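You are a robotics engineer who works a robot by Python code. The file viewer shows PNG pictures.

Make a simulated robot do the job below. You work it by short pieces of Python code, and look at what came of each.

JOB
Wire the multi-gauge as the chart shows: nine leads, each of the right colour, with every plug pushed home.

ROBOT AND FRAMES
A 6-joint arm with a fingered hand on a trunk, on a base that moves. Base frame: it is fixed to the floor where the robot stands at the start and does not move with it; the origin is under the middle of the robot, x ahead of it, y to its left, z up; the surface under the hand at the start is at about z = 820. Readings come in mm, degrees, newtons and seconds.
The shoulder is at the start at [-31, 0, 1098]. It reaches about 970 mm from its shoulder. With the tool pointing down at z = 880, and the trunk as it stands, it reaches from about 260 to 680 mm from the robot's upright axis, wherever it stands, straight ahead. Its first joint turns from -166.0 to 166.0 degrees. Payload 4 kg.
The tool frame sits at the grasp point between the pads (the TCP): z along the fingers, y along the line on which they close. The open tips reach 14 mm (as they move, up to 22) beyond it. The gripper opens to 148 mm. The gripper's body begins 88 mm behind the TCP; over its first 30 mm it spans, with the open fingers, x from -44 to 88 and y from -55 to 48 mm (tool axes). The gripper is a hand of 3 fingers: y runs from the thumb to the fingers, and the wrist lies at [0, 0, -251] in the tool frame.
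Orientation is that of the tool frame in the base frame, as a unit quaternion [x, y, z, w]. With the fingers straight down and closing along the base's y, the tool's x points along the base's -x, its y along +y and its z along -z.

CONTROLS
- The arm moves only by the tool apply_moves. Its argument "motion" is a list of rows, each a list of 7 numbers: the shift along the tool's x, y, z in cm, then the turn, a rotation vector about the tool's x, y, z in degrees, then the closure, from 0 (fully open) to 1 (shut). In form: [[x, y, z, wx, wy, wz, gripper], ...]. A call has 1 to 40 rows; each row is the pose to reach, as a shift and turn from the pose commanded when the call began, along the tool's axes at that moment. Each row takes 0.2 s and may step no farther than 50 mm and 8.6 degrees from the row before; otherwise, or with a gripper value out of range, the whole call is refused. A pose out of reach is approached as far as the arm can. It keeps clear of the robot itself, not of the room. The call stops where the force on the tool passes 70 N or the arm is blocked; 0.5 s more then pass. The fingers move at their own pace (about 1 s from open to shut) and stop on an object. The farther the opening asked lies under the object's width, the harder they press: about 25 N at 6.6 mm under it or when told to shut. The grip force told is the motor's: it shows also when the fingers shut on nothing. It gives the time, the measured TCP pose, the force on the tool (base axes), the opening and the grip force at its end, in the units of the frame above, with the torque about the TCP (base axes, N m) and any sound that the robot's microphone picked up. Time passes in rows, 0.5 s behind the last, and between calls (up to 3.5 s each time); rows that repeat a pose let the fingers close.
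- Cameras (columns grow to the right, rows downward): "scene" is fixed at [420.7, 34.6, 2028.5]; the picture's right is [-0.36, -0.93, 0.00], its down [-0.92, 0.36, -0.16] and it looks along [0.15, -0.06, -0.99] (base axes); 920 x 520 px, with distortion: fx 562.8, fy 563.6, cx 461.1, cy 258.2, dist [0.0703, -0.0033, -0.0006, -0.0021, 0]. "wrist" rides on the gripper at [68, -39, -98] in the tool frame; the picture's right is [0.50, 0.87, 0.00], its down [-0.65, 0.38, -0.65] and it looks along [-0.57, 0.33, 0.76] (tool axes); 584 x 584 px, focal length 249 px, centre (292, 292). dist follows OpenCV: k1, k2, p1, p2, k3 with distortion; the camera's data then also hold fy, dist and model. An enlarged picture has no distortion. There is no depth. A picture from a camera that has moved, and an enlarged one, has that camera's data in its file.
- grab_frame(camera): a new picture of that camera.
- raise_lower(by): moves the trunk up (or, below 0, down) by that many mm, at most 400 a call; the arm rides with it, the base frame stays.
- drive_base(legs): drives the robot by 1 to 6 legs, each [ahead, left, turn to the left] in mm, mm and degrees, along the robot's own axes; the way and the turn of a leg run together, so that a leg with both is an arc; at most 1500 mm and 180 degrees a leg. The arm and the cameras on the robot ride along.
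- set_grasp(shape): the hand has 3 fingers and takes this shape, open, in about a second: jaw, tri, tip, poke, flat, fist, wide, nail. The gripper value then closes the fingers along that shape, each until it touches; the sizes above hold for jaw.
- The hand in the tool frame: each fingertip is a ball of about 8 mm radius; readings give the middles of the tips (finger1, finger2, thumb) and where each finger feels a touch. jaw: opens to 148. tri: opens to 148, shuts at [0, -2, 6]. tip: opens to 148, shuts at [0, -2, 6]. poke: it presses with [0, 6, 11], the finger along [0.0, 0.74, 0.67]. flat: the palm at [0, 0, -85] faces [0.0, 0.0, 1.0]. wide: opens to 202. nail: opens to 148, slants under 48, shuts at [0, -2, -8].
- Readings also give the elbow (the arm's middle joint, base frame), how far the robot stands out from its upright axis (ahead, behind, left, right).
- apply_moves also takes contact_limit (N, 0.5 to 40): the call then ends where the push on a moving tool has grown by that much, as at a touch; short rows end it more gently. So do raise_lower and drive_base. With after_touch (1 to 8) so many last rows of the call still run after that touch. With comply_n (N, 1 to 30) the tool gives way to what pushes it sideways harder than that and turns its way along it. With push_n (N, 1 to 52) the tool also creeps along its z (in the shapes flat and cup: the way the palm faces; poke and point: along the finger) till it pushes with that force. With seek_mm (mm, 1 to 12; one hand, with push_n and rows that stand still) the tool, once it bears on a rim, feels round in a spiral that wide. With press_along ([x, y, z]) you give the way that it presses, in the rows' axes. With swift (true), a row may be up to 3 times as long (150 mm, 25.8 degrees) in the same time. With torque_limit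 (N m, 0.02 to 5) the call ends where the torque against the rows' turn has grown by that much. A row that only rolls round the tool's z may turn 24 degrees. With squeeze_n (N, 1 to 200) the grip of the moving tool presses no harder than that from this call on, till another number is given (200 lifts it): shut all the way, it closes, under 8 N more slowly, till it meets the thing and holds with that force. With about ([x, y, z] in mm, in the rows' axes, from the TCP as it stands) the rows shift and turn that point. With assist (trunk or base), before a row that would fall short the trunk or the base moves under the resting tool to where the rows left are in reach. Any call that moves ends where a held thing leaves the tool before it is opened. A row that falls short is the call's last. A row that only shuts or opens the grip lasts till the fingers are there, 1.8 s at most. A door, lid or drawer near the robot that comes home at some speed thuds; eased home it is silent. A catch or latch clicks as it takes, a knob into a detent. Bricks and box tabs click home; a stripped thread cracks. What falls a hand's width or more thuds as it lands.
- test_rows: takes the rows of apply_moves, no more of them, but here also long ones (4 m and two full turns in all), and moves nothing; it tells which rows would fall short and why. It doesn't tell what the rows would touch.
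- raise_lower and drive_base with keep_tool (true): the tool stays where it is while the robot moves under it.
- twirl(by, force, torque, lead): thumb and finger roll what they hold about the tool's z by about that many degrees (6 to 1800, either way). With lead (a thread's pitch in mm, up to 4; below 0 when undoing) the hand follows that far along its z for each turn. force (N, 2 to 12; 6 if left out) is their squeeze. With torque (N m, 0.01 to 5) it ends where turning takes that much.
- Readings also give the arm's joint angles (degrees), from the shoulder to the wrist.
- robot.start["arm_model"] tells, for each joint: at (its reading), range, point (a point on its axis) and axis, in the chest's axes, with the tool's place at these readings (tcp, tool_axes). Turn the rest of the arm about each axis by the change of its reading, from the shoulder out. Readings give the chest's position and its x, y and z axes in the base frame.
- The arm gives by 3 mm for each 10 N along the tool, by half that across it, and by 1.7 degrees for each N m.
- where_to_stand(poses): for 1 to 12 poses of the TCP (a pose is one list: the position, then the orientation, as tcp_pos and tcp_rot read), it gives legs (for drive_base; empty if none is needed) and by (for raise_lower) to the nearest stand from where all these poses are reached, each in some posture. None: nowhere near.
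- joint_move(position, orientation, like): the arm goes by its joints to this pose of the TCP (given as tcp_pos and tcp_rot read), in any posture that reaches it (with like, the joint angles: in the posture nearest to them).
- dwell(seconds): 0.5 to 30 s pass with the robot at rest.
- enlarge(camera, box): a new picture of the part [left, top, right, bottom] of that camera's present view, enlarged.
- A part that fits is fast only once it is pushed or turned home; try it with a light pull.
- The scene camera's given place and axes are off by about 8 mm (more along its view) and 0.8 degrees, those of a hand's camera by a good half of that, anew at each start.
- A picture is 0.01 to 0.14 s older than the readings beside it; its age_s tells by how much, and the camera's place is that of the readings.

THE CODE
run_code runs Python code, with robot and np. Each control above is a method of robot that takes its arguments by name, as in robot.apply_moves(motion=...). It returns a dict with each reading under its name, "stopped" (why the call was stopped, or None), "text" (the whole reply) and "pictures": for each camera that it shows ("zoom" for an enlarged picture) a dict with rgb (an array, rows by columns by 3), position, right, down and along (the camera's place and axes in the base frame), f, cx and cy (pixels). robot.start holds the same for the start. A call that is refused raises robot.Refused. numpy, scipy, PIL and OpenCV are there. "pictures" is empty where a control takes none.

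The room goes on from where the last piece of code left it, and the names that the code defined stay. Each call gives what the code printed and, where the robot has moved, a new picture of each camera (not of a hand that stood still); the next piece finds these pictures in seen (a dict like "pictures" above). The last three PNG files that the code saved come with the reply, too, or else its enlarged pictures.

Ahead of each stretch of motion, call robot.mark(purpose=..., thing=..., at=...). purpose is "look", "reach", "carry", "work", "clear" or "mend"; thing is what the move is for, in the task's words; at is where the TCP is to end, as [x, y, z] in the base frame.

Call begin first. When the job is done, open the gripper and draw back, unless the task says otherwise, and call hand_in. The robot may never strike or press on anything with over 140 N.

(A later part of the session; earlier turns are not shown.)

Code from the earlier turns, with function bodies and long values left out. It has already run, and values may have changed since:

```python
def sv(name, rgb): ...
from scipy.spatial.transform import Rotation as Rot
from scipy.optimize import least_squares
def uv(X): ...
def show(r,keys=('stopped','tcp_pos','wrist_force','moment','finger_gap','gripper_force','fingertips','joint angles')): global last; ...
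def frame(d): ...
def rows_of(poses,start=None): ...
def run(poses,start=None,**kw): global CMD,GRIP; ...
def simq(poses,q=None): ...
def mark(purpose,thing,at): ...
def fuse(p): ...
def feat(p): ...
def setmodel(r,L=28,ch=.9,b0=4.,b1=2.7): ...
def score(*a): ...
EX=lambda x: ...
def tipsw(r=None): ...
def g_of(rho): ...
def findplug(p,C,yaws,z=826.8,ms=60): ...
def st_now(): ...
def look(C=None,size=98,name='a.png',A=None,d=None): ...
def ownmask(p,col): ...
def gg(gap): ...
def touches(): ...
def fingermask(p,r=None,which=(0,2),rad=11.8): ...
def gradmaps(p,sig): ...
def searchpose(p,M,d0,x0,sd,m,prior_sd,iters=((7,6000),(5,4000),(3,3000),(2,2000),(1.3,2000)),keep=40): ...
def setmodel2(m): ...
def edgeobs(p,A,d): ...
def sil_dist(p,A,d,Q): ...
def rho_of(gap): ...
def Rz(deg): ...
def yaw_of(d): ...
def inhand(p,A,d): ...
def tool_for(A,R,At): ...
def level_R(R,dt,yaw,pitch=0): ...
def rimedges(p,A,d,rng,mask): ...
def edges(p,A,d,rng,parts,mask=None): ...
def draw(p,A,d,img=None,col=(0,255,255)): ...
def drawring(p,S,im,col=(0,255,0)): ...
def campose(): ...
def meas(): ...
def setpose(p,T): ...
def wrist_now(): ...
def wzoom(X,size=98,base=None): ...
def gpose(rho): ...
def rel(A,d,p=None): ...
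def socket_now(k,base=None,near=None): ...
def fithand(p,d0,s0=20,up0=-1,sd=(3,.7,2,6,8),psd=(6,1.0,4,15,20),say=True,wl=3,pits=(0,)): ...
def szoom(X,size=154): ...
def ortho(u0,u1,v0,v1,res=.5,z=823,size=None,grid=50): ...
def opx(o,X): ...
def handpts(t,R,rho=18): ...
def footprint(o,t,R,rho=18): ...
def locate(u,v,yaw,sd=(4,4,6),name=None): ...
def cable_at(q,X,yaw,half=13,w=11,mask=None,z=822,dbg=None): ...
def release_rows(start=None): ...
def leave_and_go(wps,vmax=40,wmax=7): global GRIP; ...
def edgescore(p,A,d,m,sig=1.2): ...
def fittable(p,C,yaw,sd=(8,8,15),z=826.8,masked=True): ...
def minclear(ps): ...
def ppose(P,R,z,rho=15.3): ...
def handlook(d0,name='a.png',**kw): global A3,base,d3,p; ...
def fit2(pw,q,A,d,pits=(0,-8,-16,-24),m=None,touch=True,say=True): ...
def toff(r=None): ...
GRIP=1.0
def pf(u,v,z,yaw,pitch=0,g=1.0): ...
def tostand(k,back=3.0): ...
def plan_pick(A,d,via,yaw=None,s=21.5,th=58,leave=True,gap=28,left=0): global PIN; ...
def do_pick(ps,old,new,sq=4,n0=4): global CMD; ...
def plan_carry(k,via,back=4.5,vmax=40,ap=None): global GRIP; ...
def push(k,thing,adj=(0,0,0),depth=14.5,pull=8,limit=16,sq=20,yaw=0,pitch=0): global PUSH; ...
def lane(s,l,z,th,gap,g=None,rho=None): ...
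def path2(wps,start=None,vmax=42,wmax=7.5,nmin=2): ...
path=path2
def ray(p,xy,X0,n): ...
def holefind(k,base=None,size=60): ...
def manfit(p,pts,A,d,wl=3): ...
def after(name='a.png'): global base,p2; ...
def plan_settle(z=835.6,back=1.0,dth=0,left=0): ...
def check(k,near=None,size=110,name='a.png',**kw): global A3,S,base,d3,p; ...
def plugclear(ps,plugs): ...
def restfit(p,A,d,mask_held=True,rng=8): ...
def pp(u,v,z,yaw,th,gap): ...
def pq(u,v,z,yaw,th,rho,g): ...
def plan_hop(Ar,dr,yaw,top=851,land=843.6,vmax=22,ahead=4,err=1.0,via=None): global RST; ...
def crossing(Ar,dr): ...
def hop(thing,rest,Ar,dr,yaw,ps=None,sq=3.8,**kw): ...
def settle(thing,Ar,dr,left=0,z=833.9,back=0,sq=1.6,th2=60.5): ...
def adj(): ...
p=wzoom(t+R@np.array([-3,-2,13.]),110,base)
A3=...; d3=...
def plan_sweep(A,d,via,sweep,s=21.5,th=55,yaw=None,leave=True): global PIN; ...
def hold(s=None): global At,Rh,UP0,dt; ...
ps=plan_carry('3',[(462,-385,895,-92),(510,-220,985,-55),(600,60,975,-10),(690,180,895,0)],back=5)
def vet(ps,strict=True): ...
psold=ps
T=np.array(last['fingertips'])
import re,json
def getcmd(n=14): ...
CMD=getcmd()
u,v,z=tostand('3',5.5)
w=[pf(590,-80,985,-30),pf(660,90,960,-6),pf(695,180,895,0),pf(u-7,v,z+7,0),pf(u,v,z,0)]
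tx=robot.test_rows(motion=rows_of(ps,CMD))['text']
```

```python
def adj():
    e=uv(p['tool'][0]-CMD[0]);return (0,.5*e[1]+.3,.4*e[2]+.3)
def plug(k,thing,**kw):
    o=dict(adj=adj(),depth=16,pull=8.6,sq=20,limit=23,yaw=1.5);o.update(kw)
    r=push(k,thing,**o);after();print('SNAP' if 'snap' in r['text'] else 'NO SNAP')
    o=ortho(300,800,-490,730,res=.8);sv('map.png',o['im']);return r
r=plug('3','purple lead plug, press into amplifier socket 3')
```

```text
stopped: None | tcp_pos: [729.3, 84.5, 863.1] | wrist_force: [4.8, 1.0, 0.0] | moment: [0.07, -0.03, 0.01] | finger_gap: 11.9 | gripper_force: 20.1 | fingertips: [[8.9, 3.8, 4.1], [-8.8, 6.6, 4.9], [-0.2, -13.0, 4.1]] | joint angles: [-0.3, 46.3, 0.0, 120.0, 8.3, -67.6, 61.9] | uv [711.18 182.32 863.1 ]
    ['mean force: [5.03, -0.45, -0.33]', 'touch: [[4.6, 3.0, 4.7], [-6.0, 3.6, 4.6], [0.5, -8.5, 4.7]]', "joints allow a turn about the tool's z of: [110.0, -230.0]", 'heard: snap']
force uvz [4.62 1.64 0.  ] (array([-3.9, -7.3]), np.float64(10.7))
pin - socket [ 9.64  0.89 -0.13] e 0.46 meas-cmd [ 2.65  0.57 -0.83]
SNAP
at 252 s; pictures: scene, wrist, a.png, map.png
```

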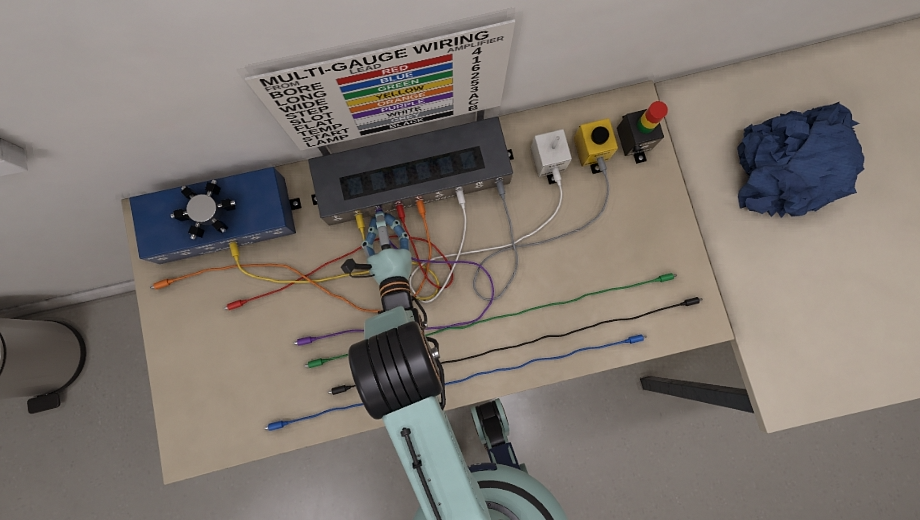

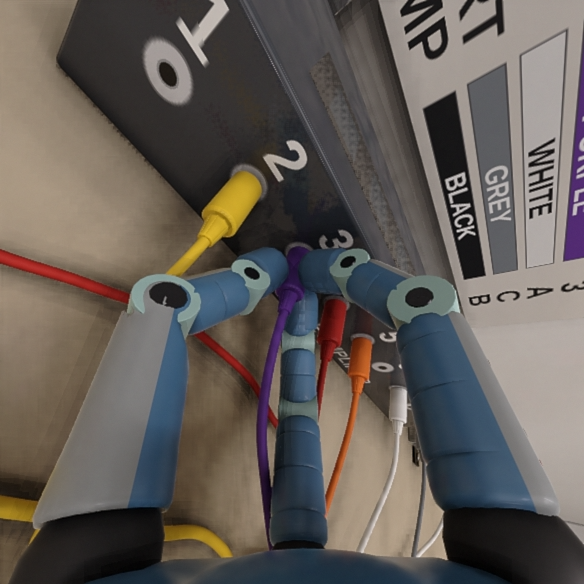

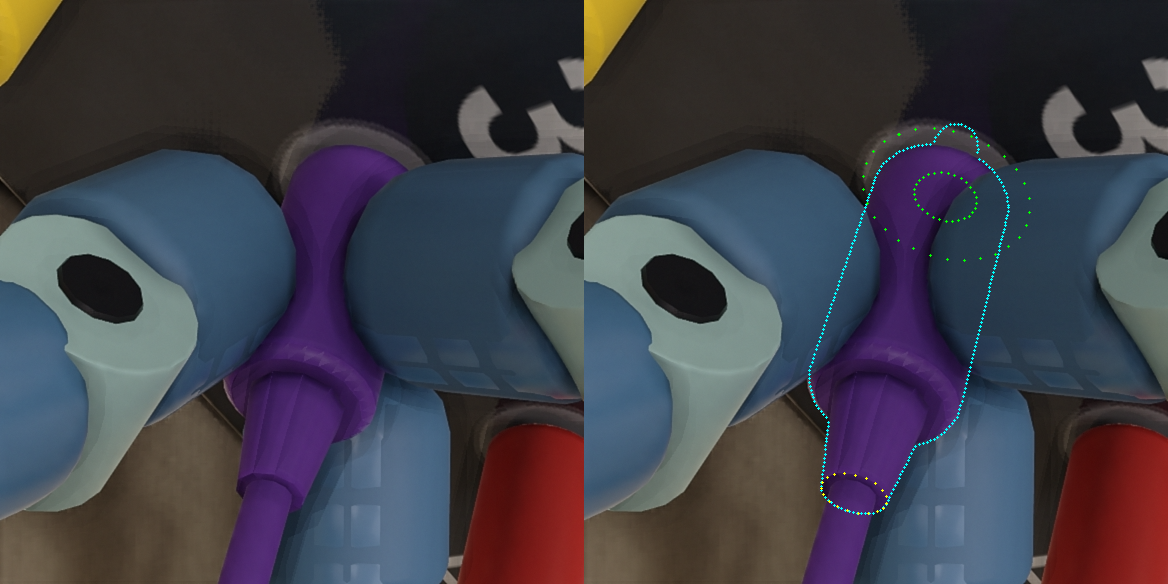

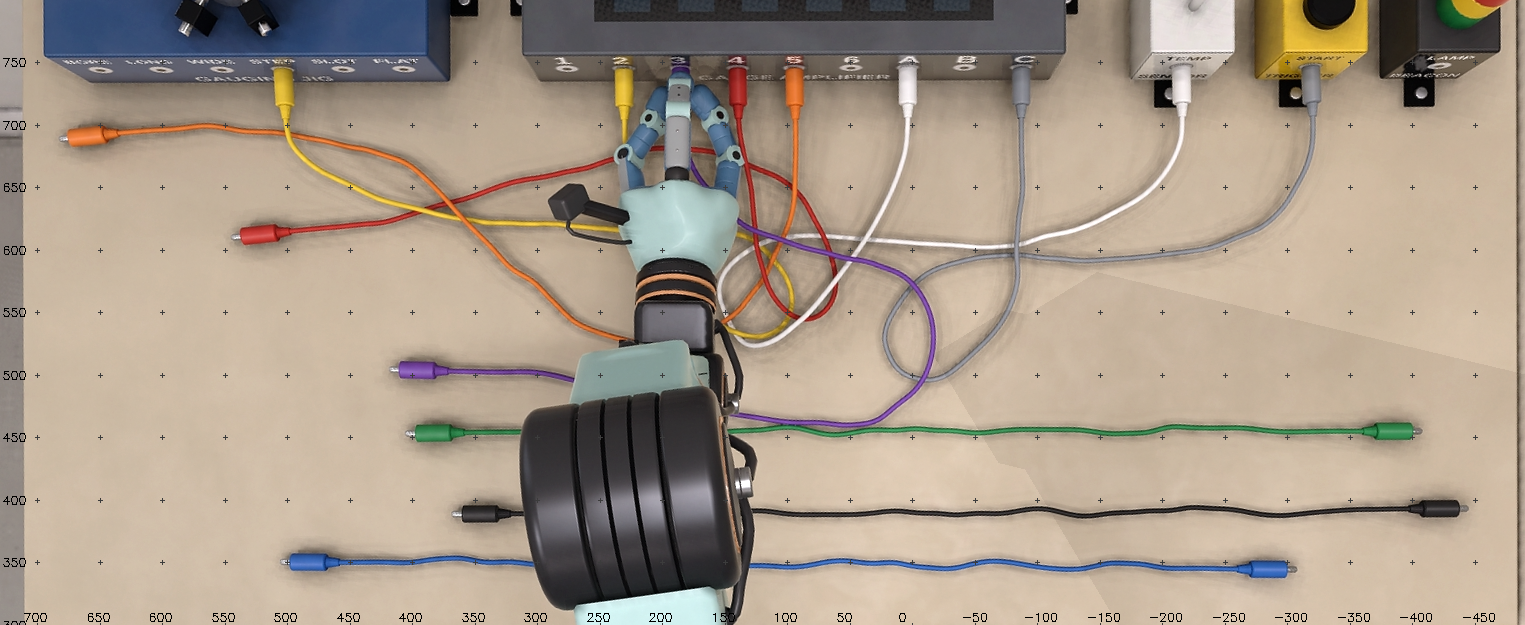

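```python
Agr,dgr=locate(456,-382,-90);Akr,dkr=locate(393,-420,-90,name='c.png')
ps=plan_pick(Agr,dgr,[pp(630,60,925,-18,62,29),pp(500,-250,905,-72,56,28)],s=21.5,th=55,gap=27);vet(ps)
r=do_pick(ps,'purple lead plug in amplifier socket 3','green lead plug')
handlook(dgr,s0=21,up0=1)
t,R=p['tool'];s_=(A3-t-R@np.mean(last['fingertips'][1:],0))@d3
if 17<s_<23.5 and toff()[1]>12:
    e,s=hop('green lead plug','black plug',Akr,dkr,-112,top=852,land=845,err=0.3,vmax=20)
```

```text
plug front [ 455.45 -396.07  826.8 ] yaw -89.8 sc 3.34 e 0.61
plug front [ 393.79 -433.08  826.8 ] yaw -89.3 sc 1.94 e 0.54
rows 27 max dq 5.8 err 0.0 q range [ -1.  23.   0. 107.   9. -68.  41.] [ 45.  47.   0. 138.  68. -38.  62.] clear 4.7
stopped: None | tcp_pos: [715.2, 85.3, 886.0] | wrist_force: [0.1, -0.7, 0.0] | moment: [0.01, 0.02, -0.04] | finger_gap: 32.3 | gripper_force: 0.0 | fingertips: [[20.5, 12.1, 6.2], [-23.5, 13.2, 5.3], [0.0, -23.9, 6.0]] | joint angles: [-0.5, 42.2, 0.0, 124.1, 8.6, -67.6, 61.8] | uv [697.1  181.21 886.  ]
    ["joints allow a turn about the tool's z of: [110.0, -230.0]"]
stopped: None | tcp_pos: [400.6, -431.2, 837.1] | wrist_force: [1.1, 0.3, 3.2] | moment: [-0.02, -0.04, 0.04] | finger_gap: 16.2 | gripper_force: 4.1 | fingertips: [[9.6, 5.6, 2.7], [-11.5, 8.4, 5.1], [0.3, -14.2, 4.8]] | joint angles: [45.0, 46.9, 0.0, 107.2, 64.9, -39.5, 44.6] | uv [ 455.22 -373.08  837.1 ]
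    ['touch: [-, [-9.2, 3.2, 5.7], [-4.3, -12.9, 10.0]]', "joints allow a turn about the tool's z of: [120.0, -210.0]"]
(array([ 1.5, 11.6]), np.float64(12.7))
meas [ 455.42 -373.93  836.68] cmd [ 455.06 -373.95  836.48]
fit sc [2.19] e 0.61 pin [ 457.73 -405.16  827.  ] yaw,pitch [-87.28  -0.65] s,left,up [21.72  0.39  1.45]
f1 s 13.2 left -1.6 up 17.0 | f2 s 21.2 left -13.6 up 1.2 | th s 20.9 left 11.9 up 1.5 | 
rows 9 max dq 6.7 err 0.0 q range [ 45.  45.   0.  97.  67. -44.  26.] [ 50.  49.   0. 107.  96. -39.  42.] clear 203.3
stopped: None | tcp_pos: [332.1, -472.0, 855.0] | wrist_force: [0.6, 0.7, 0.1] | moment: [0.02, 0.0, -0.01] | finger_gap: 16.5 | gripper_force: 2.9 | fingertips: [[9.7, 6.0, 3.9], [-11.6, 7.6, 6.5], [0.1, -16.6, 6.2]] | joint angles: [49.6, 49.0, 0.0, 96.7, 94.7, -43.9, 26.2] | uv [ 392.86 -422.77  855.  ]
    ['touch: [-, [-10.4, 2.3, 6.8], [-4.1, -11.1, 5.8]]', "joints allow a turn about the tool's z of: [140.0, -200.0]"]
(array([3.4, 1.4]), np.float64(13.4))
meas [ 392.61 -422.7   854.28] cmd [ 391.77 -421.99  854.58]
fit sc [2.33 2.31] e 0.63 pin [ 382.37 -452.53  843.47] yaw,pitch [-110.51    0.2 ] s,left,up [21.44  0.48  1.43]
f1 s 11.9 left -1.7 up 17.9 | f2 s 20.3 left -13.0 up 1.7 | th s 21.1 left 13.9 up 1.1 | 
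s 20.7 crossing behind pinch 3.3 at rest s 12.4 angle 21.2 shift left -0.3
at 261 s; pictures: scene, wrist, c.png, a.png, b.png
```

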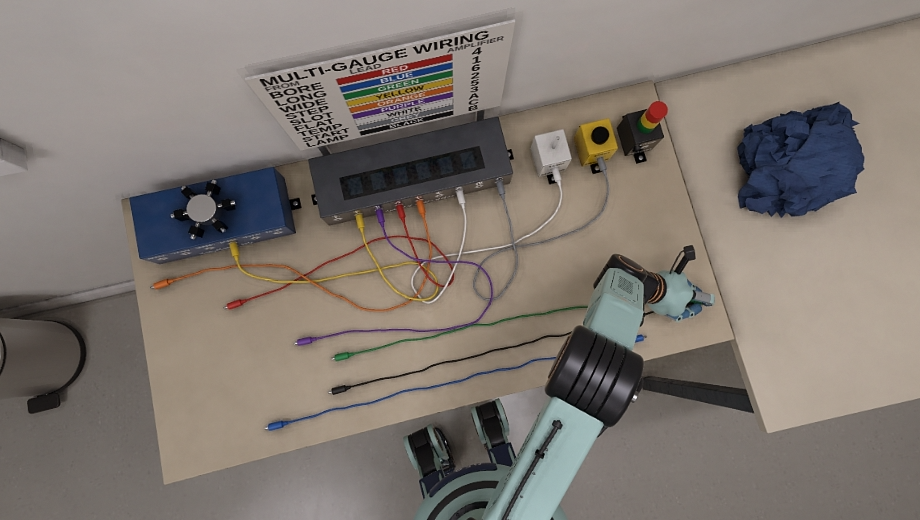

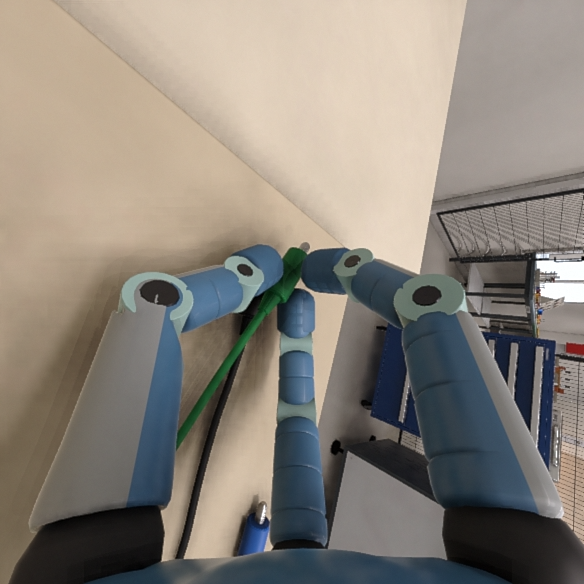

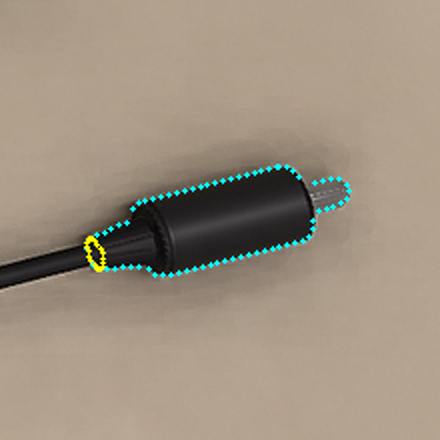

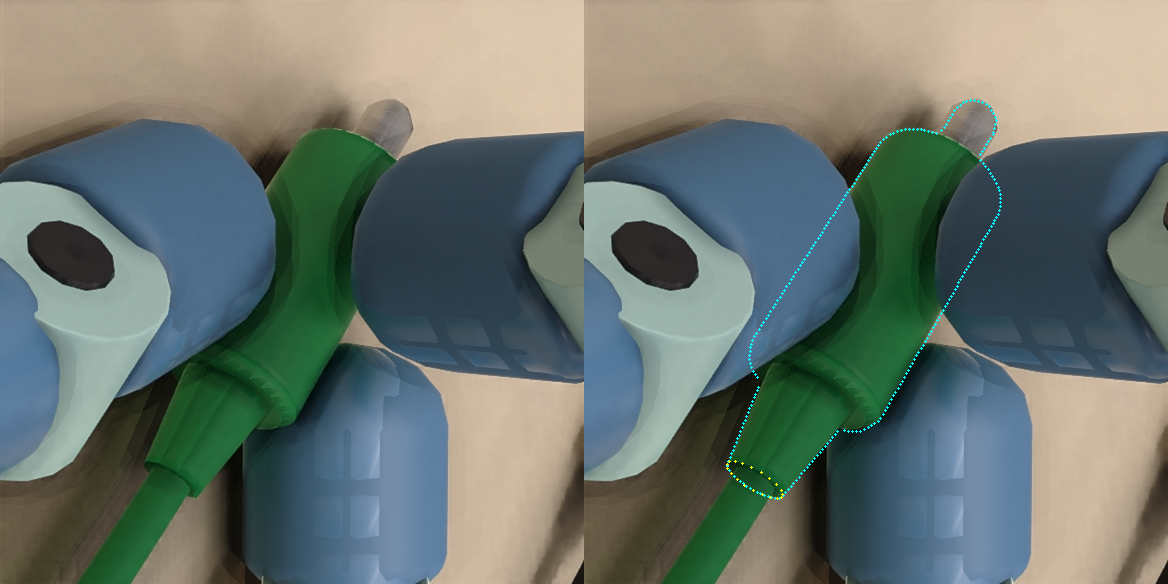

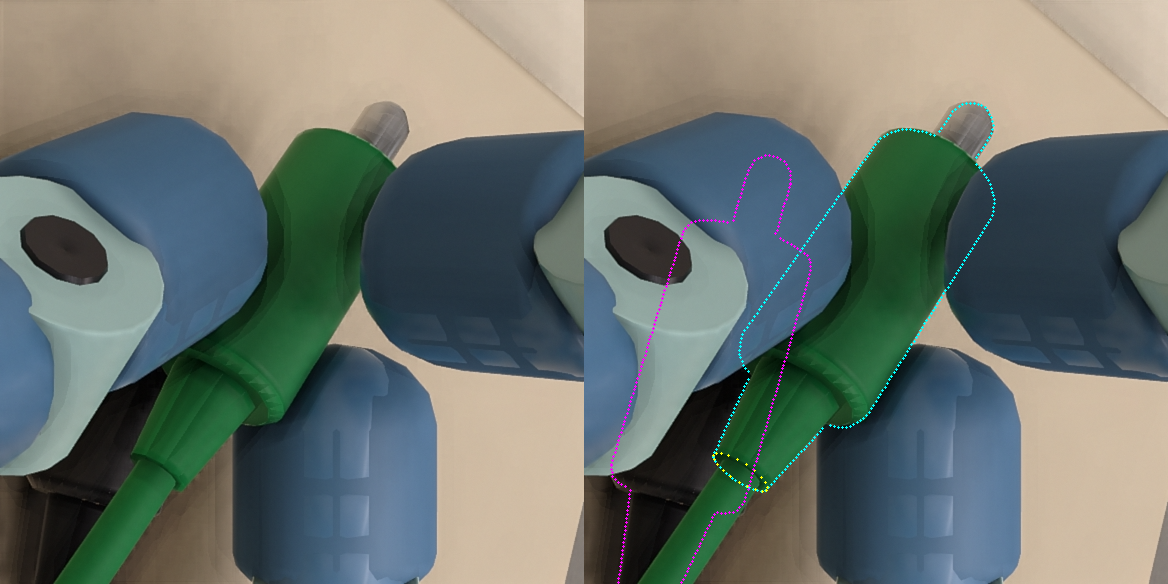

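```python
def under():
    t,R=p['tool'];M=t+R@np.mean(last['fingertips'][1:],0);return (A3-M)@frame(d3)[1]
def carry(k,thing,via,near=None,**kw):
    ps=plan_carry(k,via,**kw);vet(ps)
    mark('carry',thing,ps[-1][0]);r=run(ps,start=CMD,squeeze_n=14);print(toff())
    if r['stopped'] or 'out of reach' in r['text']: raise RuntimeError('stopped')
    check(k,near,name='c.png',sd=(2,.7,2,4,6),up0=UP0)
settle('green lead plug',Akr,dkr,left=-.3,z=836,th2=59)
if under()>2.8: carry('6','green lead plug to amplifier socket 6',[(410,-425,895,-94),(530,-300,975,-58),(650,-50,965,-12),(697,48,895,0)],['B'],back=5)
```

```text
stopped: None | tcp_pos: [331.9, -470.4, 847.3] | wrist_force: [0.8, -0.2, 1.2] | moment: [-0.02, 0.04, 0.0] | finger_gap: 16.5 | gripper_force: 1.5 | fingertips: [[12.1, 6.9, 3.6], [-13.1, 6.9, 5.3], [0.1, -16.6, 6.2]] | joint angles: [48.3, 51.3, 0.0, 96.7, 90.3, -47.8, 31.8] | uv [ 392.45 -421.21  847.3 ]
    ['touch: [-, [-8.3, 2.3, 5.0], [-2.2, -9.9, 5.6]]', "joints allow a turn about the tool's z of: [140.0, -200.0]"]
(array([-4.1, -2.4]), np.float64(13.5))
meas [ 392.52 -421.72  846.36] cmd [ 391.74 -421.26  845.51]
fit sc [2.35 2.37 2.37] e 0.72 pin [ 381.57 -452.37  841.15] yaw,pitch [-111.39   -0.14] s,left,up [22.5   0.52  7.56]
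f1 s 12.5 left -1.3 up 15.2 | f2 s 22.3 left -13.2 up -4.8 | th s 21.6 left 13.8 up -4.6 | 
s 21.5 under 4.7 rt 70
rows 23 max dq 10.7 err 0.0 q range [ 19.  25.   0.  96. -15. -66.  31.] [ 48.  52.   0. 137.  91. -48.  69.] clear 19.2
stopped: None | tcp_pos: [697.0, -47.3, 866.8] | wrist_force: [-0.5, 0.1, -1.0] | moment: [0.01, 0.0, 0.02] | finger_gap: 14.3 | gripper_force: 10.3 | fingertips: [[9.1, 4.8, 2.9], [-9.8, 8.1, 5.0], [0.5, -13.8, 5.1]] | joint angles: [18.8, 44.7, 0.0, 121.8, -13.0, -65.8, 66.3] | uv [697.    47.37 866.8 ]
    ['touch: [[4.9, 2.5, 5.7], [-6.7, 3.6, 4.9], [-1.0, -9.4, 5.0]]', "joints allow a turn about the tool's z of: [100.0, -230.0]"]
(array([-1.6, -2.2]), np.float64(12.1))
meas [697.    48.29 865.81] cmd [697.03  50.34 864.41]
sc [2.21 2.2  2.2  2.2  2.2  2.2  2.2  2.17 2.09 1.9  1.87 1.85] e 0.65 yaw,pitch 2.9 4.0
f1 s 17.6 left -0.2 up 13.3 | f2 s 22.3 left -11.8 up -1.4 | th s 21.7 left 12.3 up -2.5 | 
hole 6 [735.71  50.86 859.16] shift [ 0.   -0.05 -0.59] area mm2 22.7
by rings [735.71  50.67 859.4 ]
pin - socket [-4.25 -0.85  3.99]
at 268 s; pictures: scene, wrist, a.png, c.png
```

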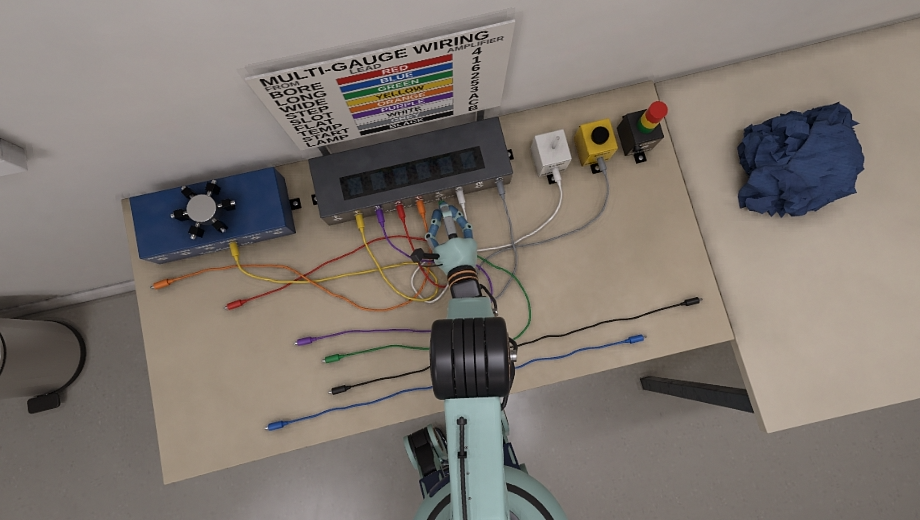

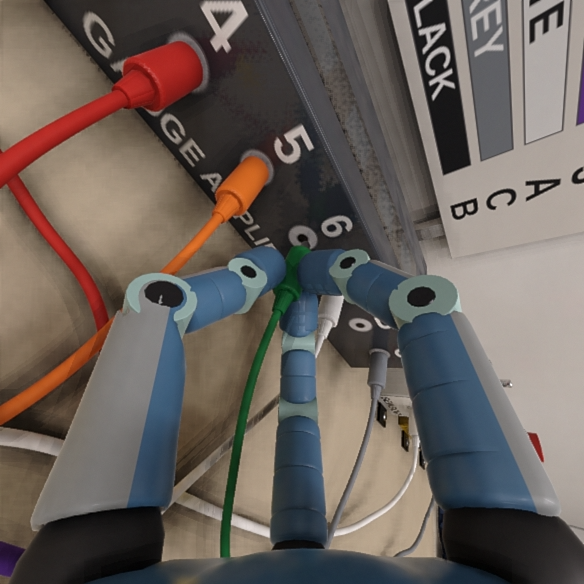

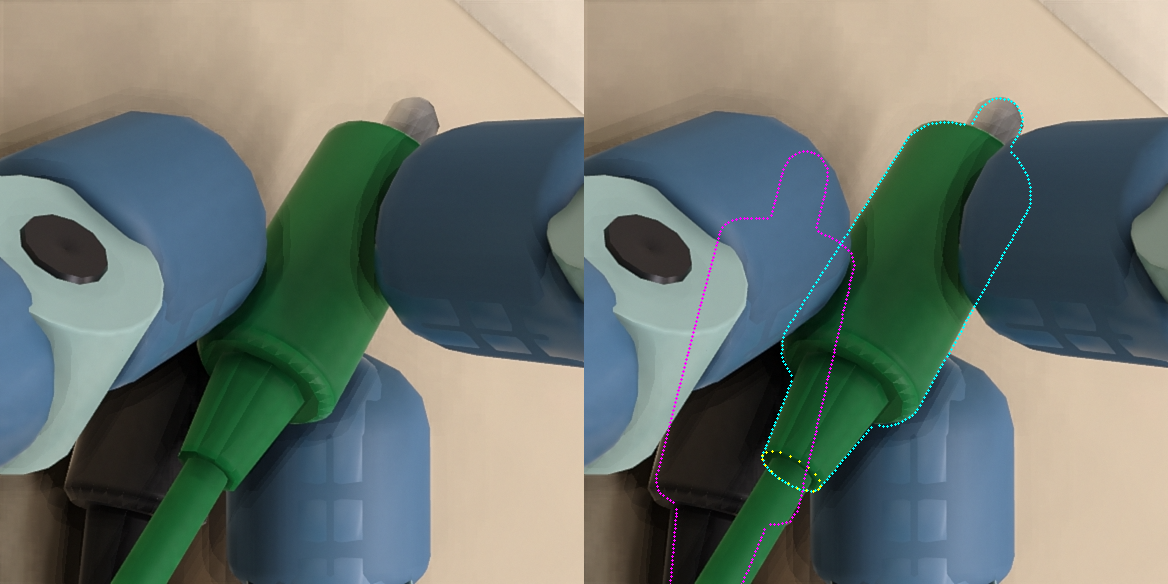

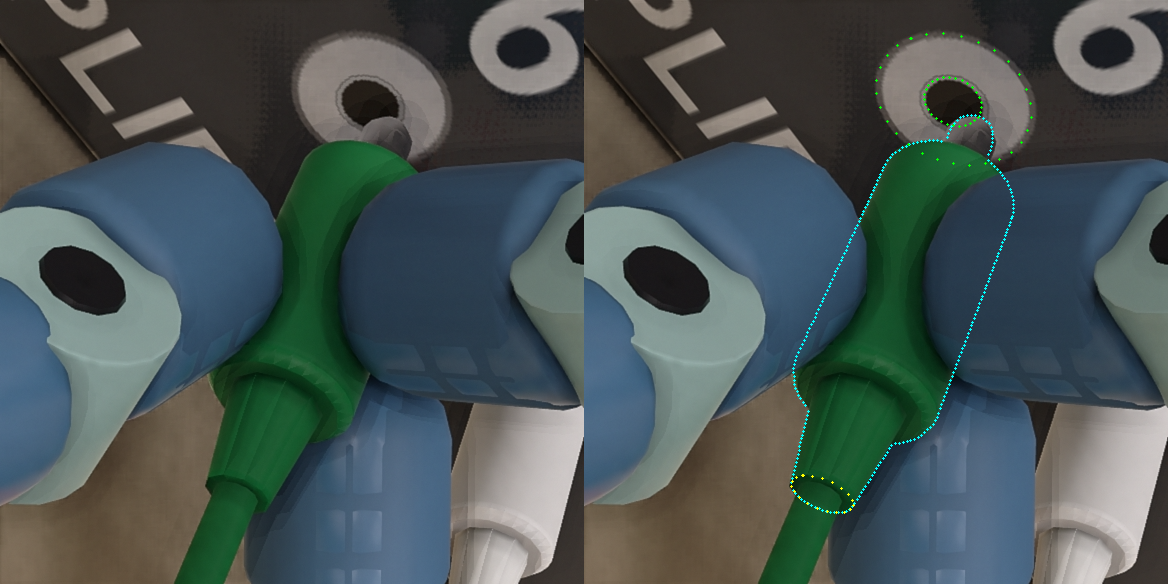

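```python
print(adj())
r=plug('6','green lead plug, press into amplifier socket 6',pull=8.2)
```

```text
(0, np.float64(-0.7284690749654903), np.float64(0.8625516989978679))
stopped: None | tcp_pos: [712.0, -46.0, 864.1] | wrist_force: [2.0, -2.0, 2.5] | moment: [-0.02, -0.07, -0.06] | finger_gap: 14.2 | gripper_force: 19.9 | fingertips: [[8.8, 4.9, 3.2], [-8.6, 7.5, 4.1], [-1.1, -12.3, 4.7]] | joint angles: [17.5, 43.2, 0.0, 119.2, -11.1, -58.1, 66.8] | uv [711.68  50.68 864.1 ]
    ['mean force: [1.68, -2.08, 3.57]', 'touch: [[5.8, 1.7, 8.0], [-6.3, 4.0, 3.8], [-0.4, -8.6, 4.1]]', "joints allow a turn about the tool's z of: [100.0, -240.0]", 'heard: snap']
force uvz [ 2.25 -1.71  2.5 ] (array([-1.6, -8.8]), np.float64(10.6))
pin - socket [10.28 -0.53  0.15] e 0.56 meas-cmd [ 2.73 -0.78  1.06]
SNAP
at 271 s; pictures: scene, wrist, a.png, map.png
```

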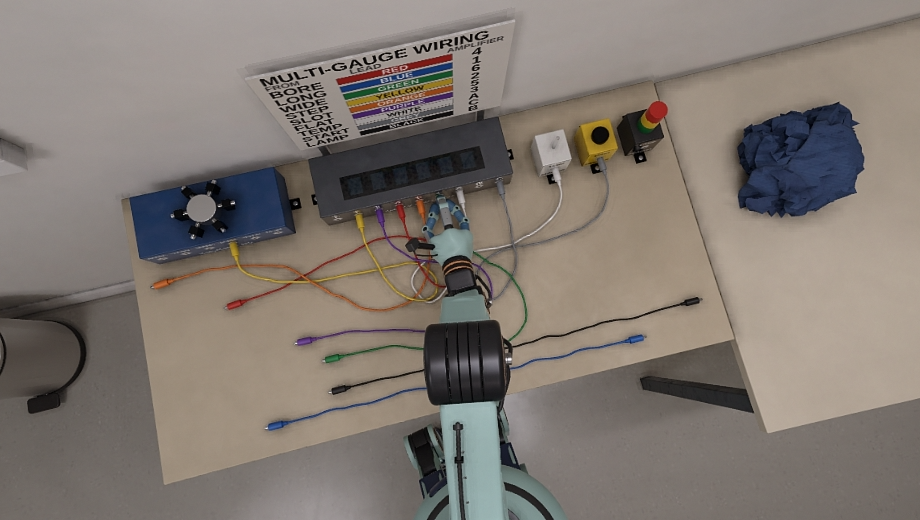

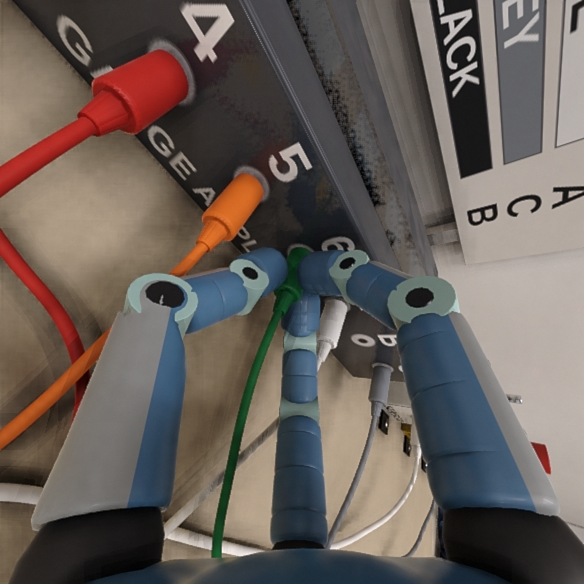

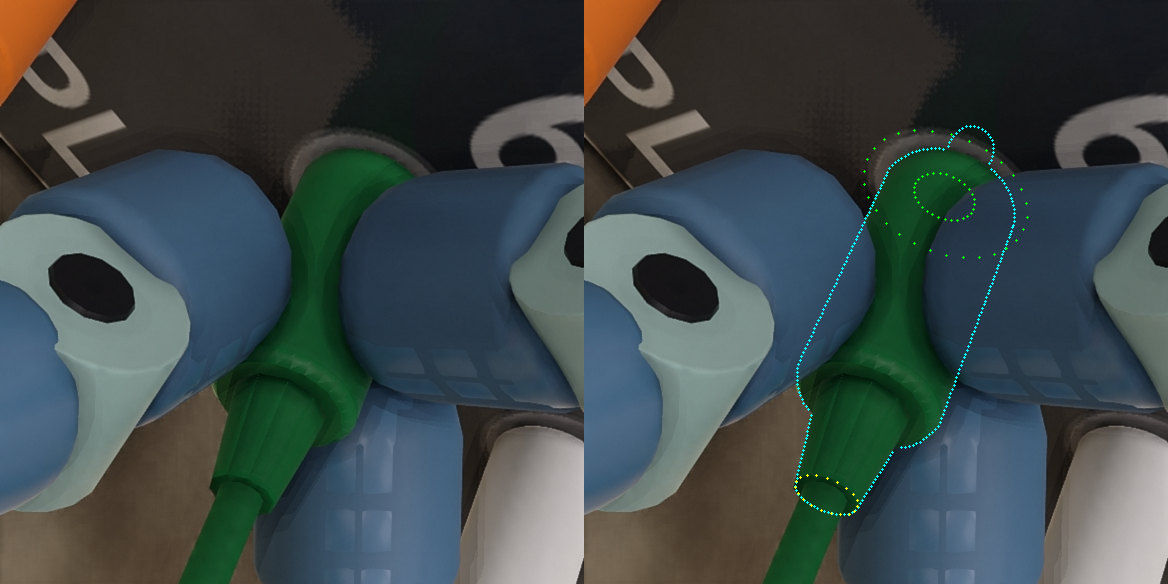

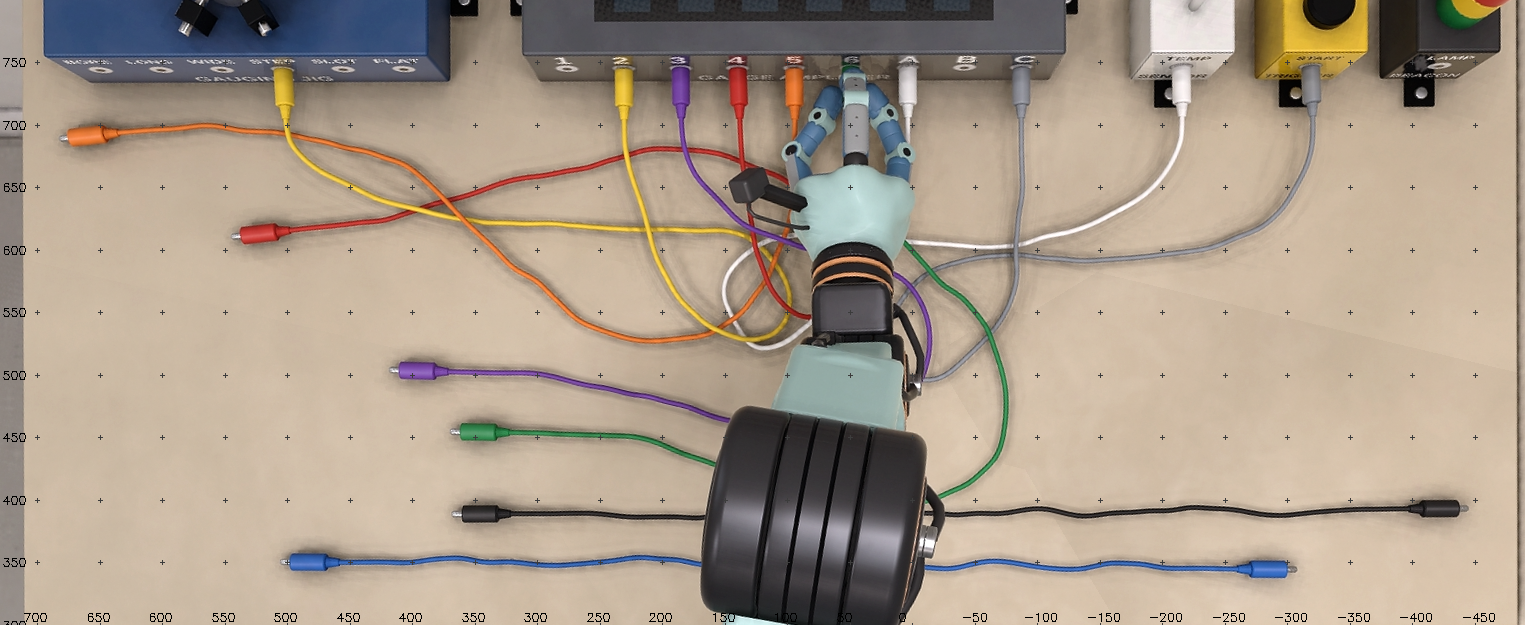

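```python
Akl,dkl=locate(388,346,90,name='c.png');Agl,dgl=locate(454,347,90)
ps=plan_pick(Akl,dkl,[pp(620,130,925,22,60,29),pp(450,300,900,74,54,28)],s=22.5,th=54,gap=27);vet(ps)
r=do_pick(ps,'green lead plug in amplifier socket 6','black lead plug')
handlook(dkl,s0=21,up0=1)
t,R=p['tool'];s_=(A3-t-R@np.mean(last['fingertips'][1:],0))@d3
if 17<s_<23.5 and toff()[1]>12:
    e,s=hop('black lead plug','green plug',Agl,dgl,69,top=851,land=844,err=0.8,vmax=20)
```

```text
plug front [389.3  358.76 826.8 ] yaw 90.5 sc 1.95 e 0.7
plug front [455.06 360.22 826.8 ] yaw 89.2 sc 3.39 e 0.65
rows 25 max dq 8.9 err 0.0 q range [  6.  22.   0. 119. -94. -58.  59.] [ 21.  43.   0. 139. -11. -52.  77.] clear 2.2
stopped: None | tcp_pos: [695.0, -43.2, 886.2] | wrist_force: [0.7, 0.4, -0.6] | moment: [-0.01, 0.02, 0.01] | finger_gap: 30.9 | gripper_force: 0.2 | fingertips: [[20.2, 12.1, 6.0], [-22.5, 12.4, 5.1], [0.0, -23.1, 6.1]] | joint angles: [18.0, 39.1, 0.0, 123.4, -11.8, -57.8, 67.0] | uv [694.46  51.16 886.2 ]
    ["joints allow a turn about the tool's z of: [100.0, -240.0]"]
stopped: None | tcp_pos: [431.7, 279.5, 837.8] | wrist_force: [-1.6, 0.9, 5.1] | moment: [0.03, 0.07, -0.01] | finger_gap: 17.5 | gripper_force: 4.7 | fingertips: [[10.8, 5.9, 3.2], [-11.9, 9.0, 5.1], [-0.8, -14.3, 5.0]] | joint angles: [6.3, 37.2, 0.0, 136.7, -88.5, -55.1, 59.0] | uv [389.95 335.3  837.8 ]
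    ['touch: [-, [-9.6, 3.9, 5.7], [-4.3, -13.1, 9.8]]', "joints allow a turn about the tool's z of: [110.0, -230.0]"]
(array([ 1.6, 11.3]), np.float64(12.9))
meas [389.67 336.4  836.91] cmd [389.83 335.82 836.49]
fit sc [1.66] e 0.51 pin [388.75 367.27 827.49] yaw,pitch [91.56 -0.7 ] s,left,up [21.77 -0.29  2.22]
f1 s 11.5 left -0.2 up 17.2 | f2 s 20.6 left -13.6 up 0.9 | th s 21.4 left 12.2 up 0.1 | 
rows 9 max dq 5.3 err 0.0 q range [  2.  33.   0. 137. -89. -55.  60.] [  6.  36.   0. 140. -64. -55.  61.] clear 245.5
stopped: None | tcp_pos: [500.2, 284.2, 854.4] | wrist_force: [-0.1, 0.2, -0.6] | moment: [0.0, 0.01, 0.0] | finger_gap: 16.4 | gripper_force: 2.6 | fingertips: [[11.1, 5.7, 3.8], [-11.8, 7.8, 5.4], [-0.4, -15.3, 5.3]] | joint angles: [1.9, 33.8, 0.0, 138.6, -63.9, -54.6, 61.3] | uv [457.18 349.22 854.4 ]
    ['touch: [-, [-10.8, 1.9, 5.7], [-4.3, -10.5, 6.3]]', "joints allow a turn about the tool's z of: [110.0, -230.0]"]
(array([3.9, 3.6]), np.float64(12.9))
meas [457.4  349.39 852.94] cmd [457.19 349.14 853.59]
fit sc [1.94 1.95] e 0.52 pin [468.05 378.72 841.95] yaw,pitch [68.99 -0.2 ] s,left,up [22.09  0.14  0.82]
f1 s 11.0 left -0.3 up 18.7 | f2 s 20.8 left -12.9 up 2.1 | th s 21.8 left 12.8 up 1.8 | 
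s 21.3 crossing behind pinch 7.4 at rest s 17.7 angle 20.2 shift left 1.3
at 279 s; pictures: scene, wrist, c.png, a.png, b.png
```

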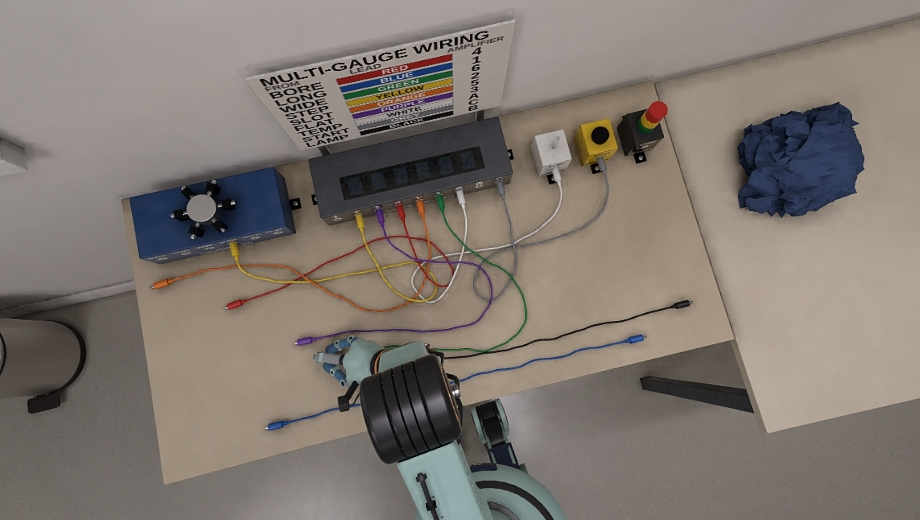

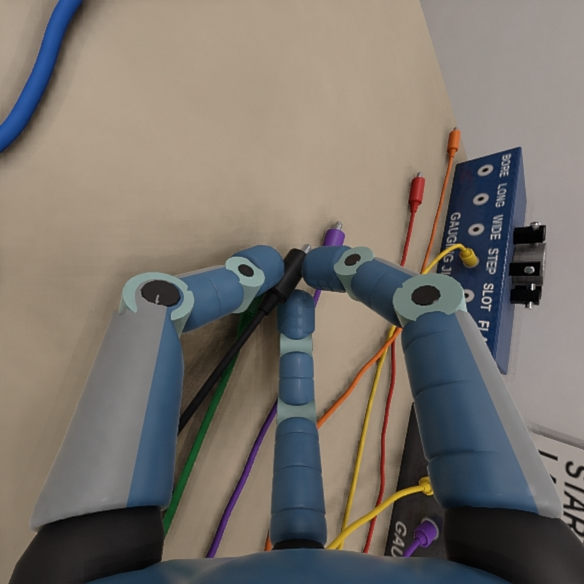

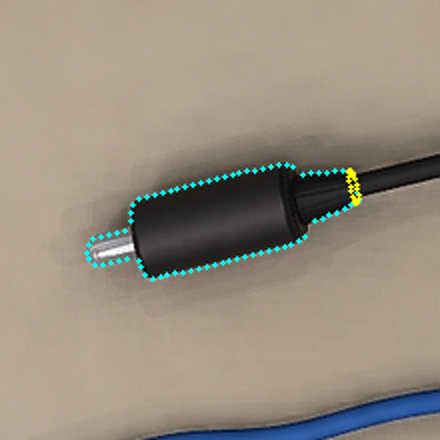

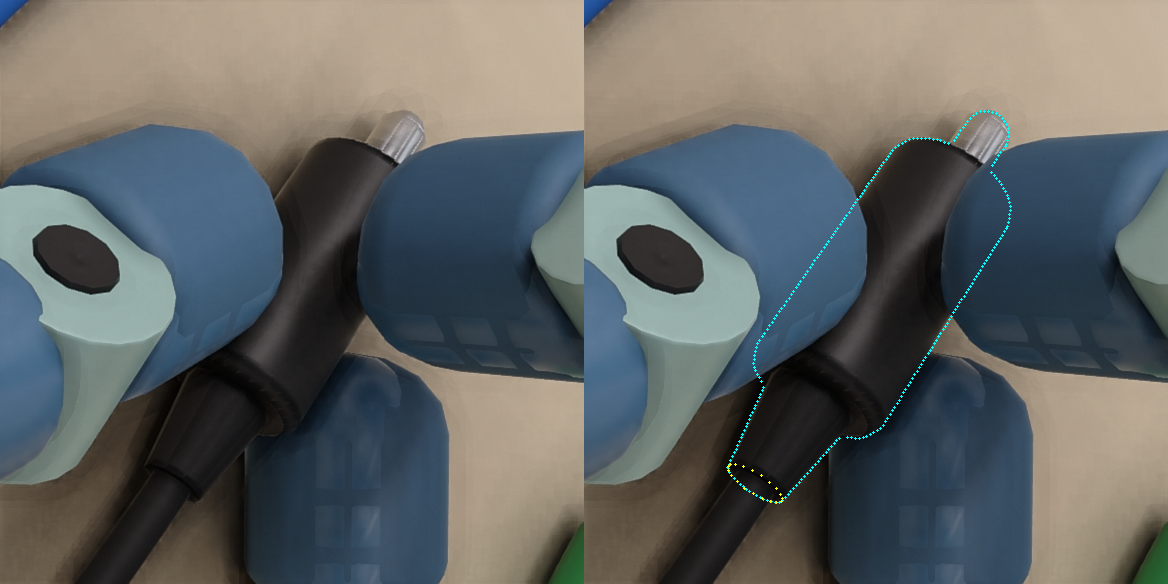

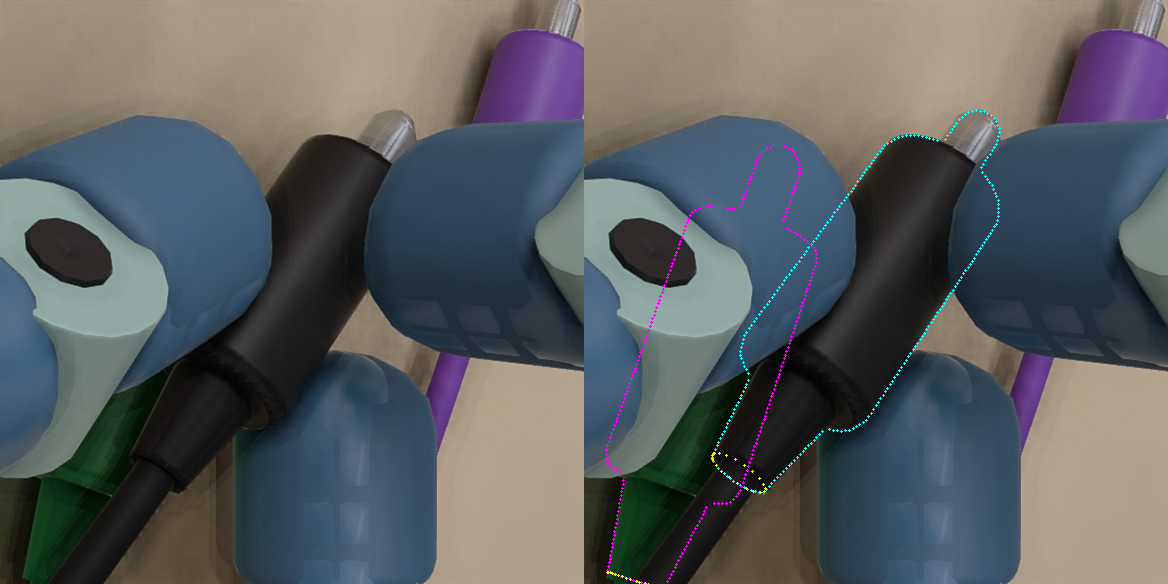

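```python
settle('black lead plug',Agl,dgl,left=1.3,z=835.6,th2=58.5)
if under()>2.8: carry('B','black lead plug to amplifier socket B',[(485,362,890,66),(590,240,960,45),(660,30,950,10),(697,-35,895,0)],None,back=5)
```

```text
stopped: None | tcp_pos: [499.7, 283.9, 846.3] | wrist_force: [-0.3, 0.8, 0.0] | moment: [0.01, 0.01, 0.0] | finger_gap: 16.4 | gripper_force: 1.7 | fingertips: [[11.9, 7.1, 4.3], [-12.6, 7.8, 5.9], [0.4, -15.5, 5.6]] | joint angles: [3.7, 38.3, 0.0, 138.3, -63.5, -61.3, 56.6] | uv [456.73 348.85 846.3 ]
    ['touch: [-, [-9.5, 3.2, 4.8], [-2.2, -9.0, 4.3]]', "joints allow a turn about the tool's z of: [110.0, -230.0]"]
(array([-2.6, -2.6]), np.float64(13.3))
meas [456.45 348.99 845.78] cmd [455.7  348.9  845.12]
fit sc [2.05 2.02 2.05] e 0.54 pin [467.33 378.86 841.72] yaw,pitch [69.85  1.24] s,left,up [21.58 -0.27  7.23]
f1 s 10.8 left -0.7 up 14.0 | f2 s 20.9 left -12.9 up -4.7 | th s 21.0 left 13.8 up -4.1 | 
s 20.9 under 4.4 rt 70
rows 19 max dq 8.0 err 0.0 q range [  4.  26.   0. 116. -66. -72.  57.] [ 32.  47.   0. 139. -26. -61.  73.] clear 18.3
stopped: None | tcp_pos: [686.9, -132.4, 864.7] | wrist_force: [-0.8, -0.3, 0.1] | moment: [0.0, 0.03, 0.0] | finger_gap: 14.0 | gripper_force: 9.7 | fingertips: [[9.2, 4.5, 4.6], [-10.3, 8.0, 4.7], [0.3, -13.6, 4.4]] | joint angles: [30.0, 46.3, 0.0, 116.6, -25.9, -62.6, 70.4] | uv [698.49 -38.32 864.7 ]
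    ['touch: [[4.9, 2.2, 6.0], [-8.3, 3.6, 5.7], [-2.0, -8.5, 4.8]]', "joints allow a turn about the tool's z of: [100.0, -240.0]"]
(array([ 1.9, -0.6]), np.float64(12.0))
meas [698.24 -37.85 864.34] cmd [697.88 -37.72 864.71]
sc [1.71 1.7  1.7  1.7  1.7  1.7  1.7  1.7  1.62 1.47 1.44 1.43] e 0.71 yaw,pitch 1.4 4.3
f1 s 14.8 left 0.7 up 12.5 | f2 s 21.4 left -11.6 up -1.6 | th s 21.7 left 12.5 up -2.3 | 
hole B [735.9  -37.   859.99] shift [-0.    0.19  0.24] area mm2 24.4
pin - socket [-4.31 -0.43  1.72]
at 285 s; pictures: scene, wrist, a.png, c.png
```

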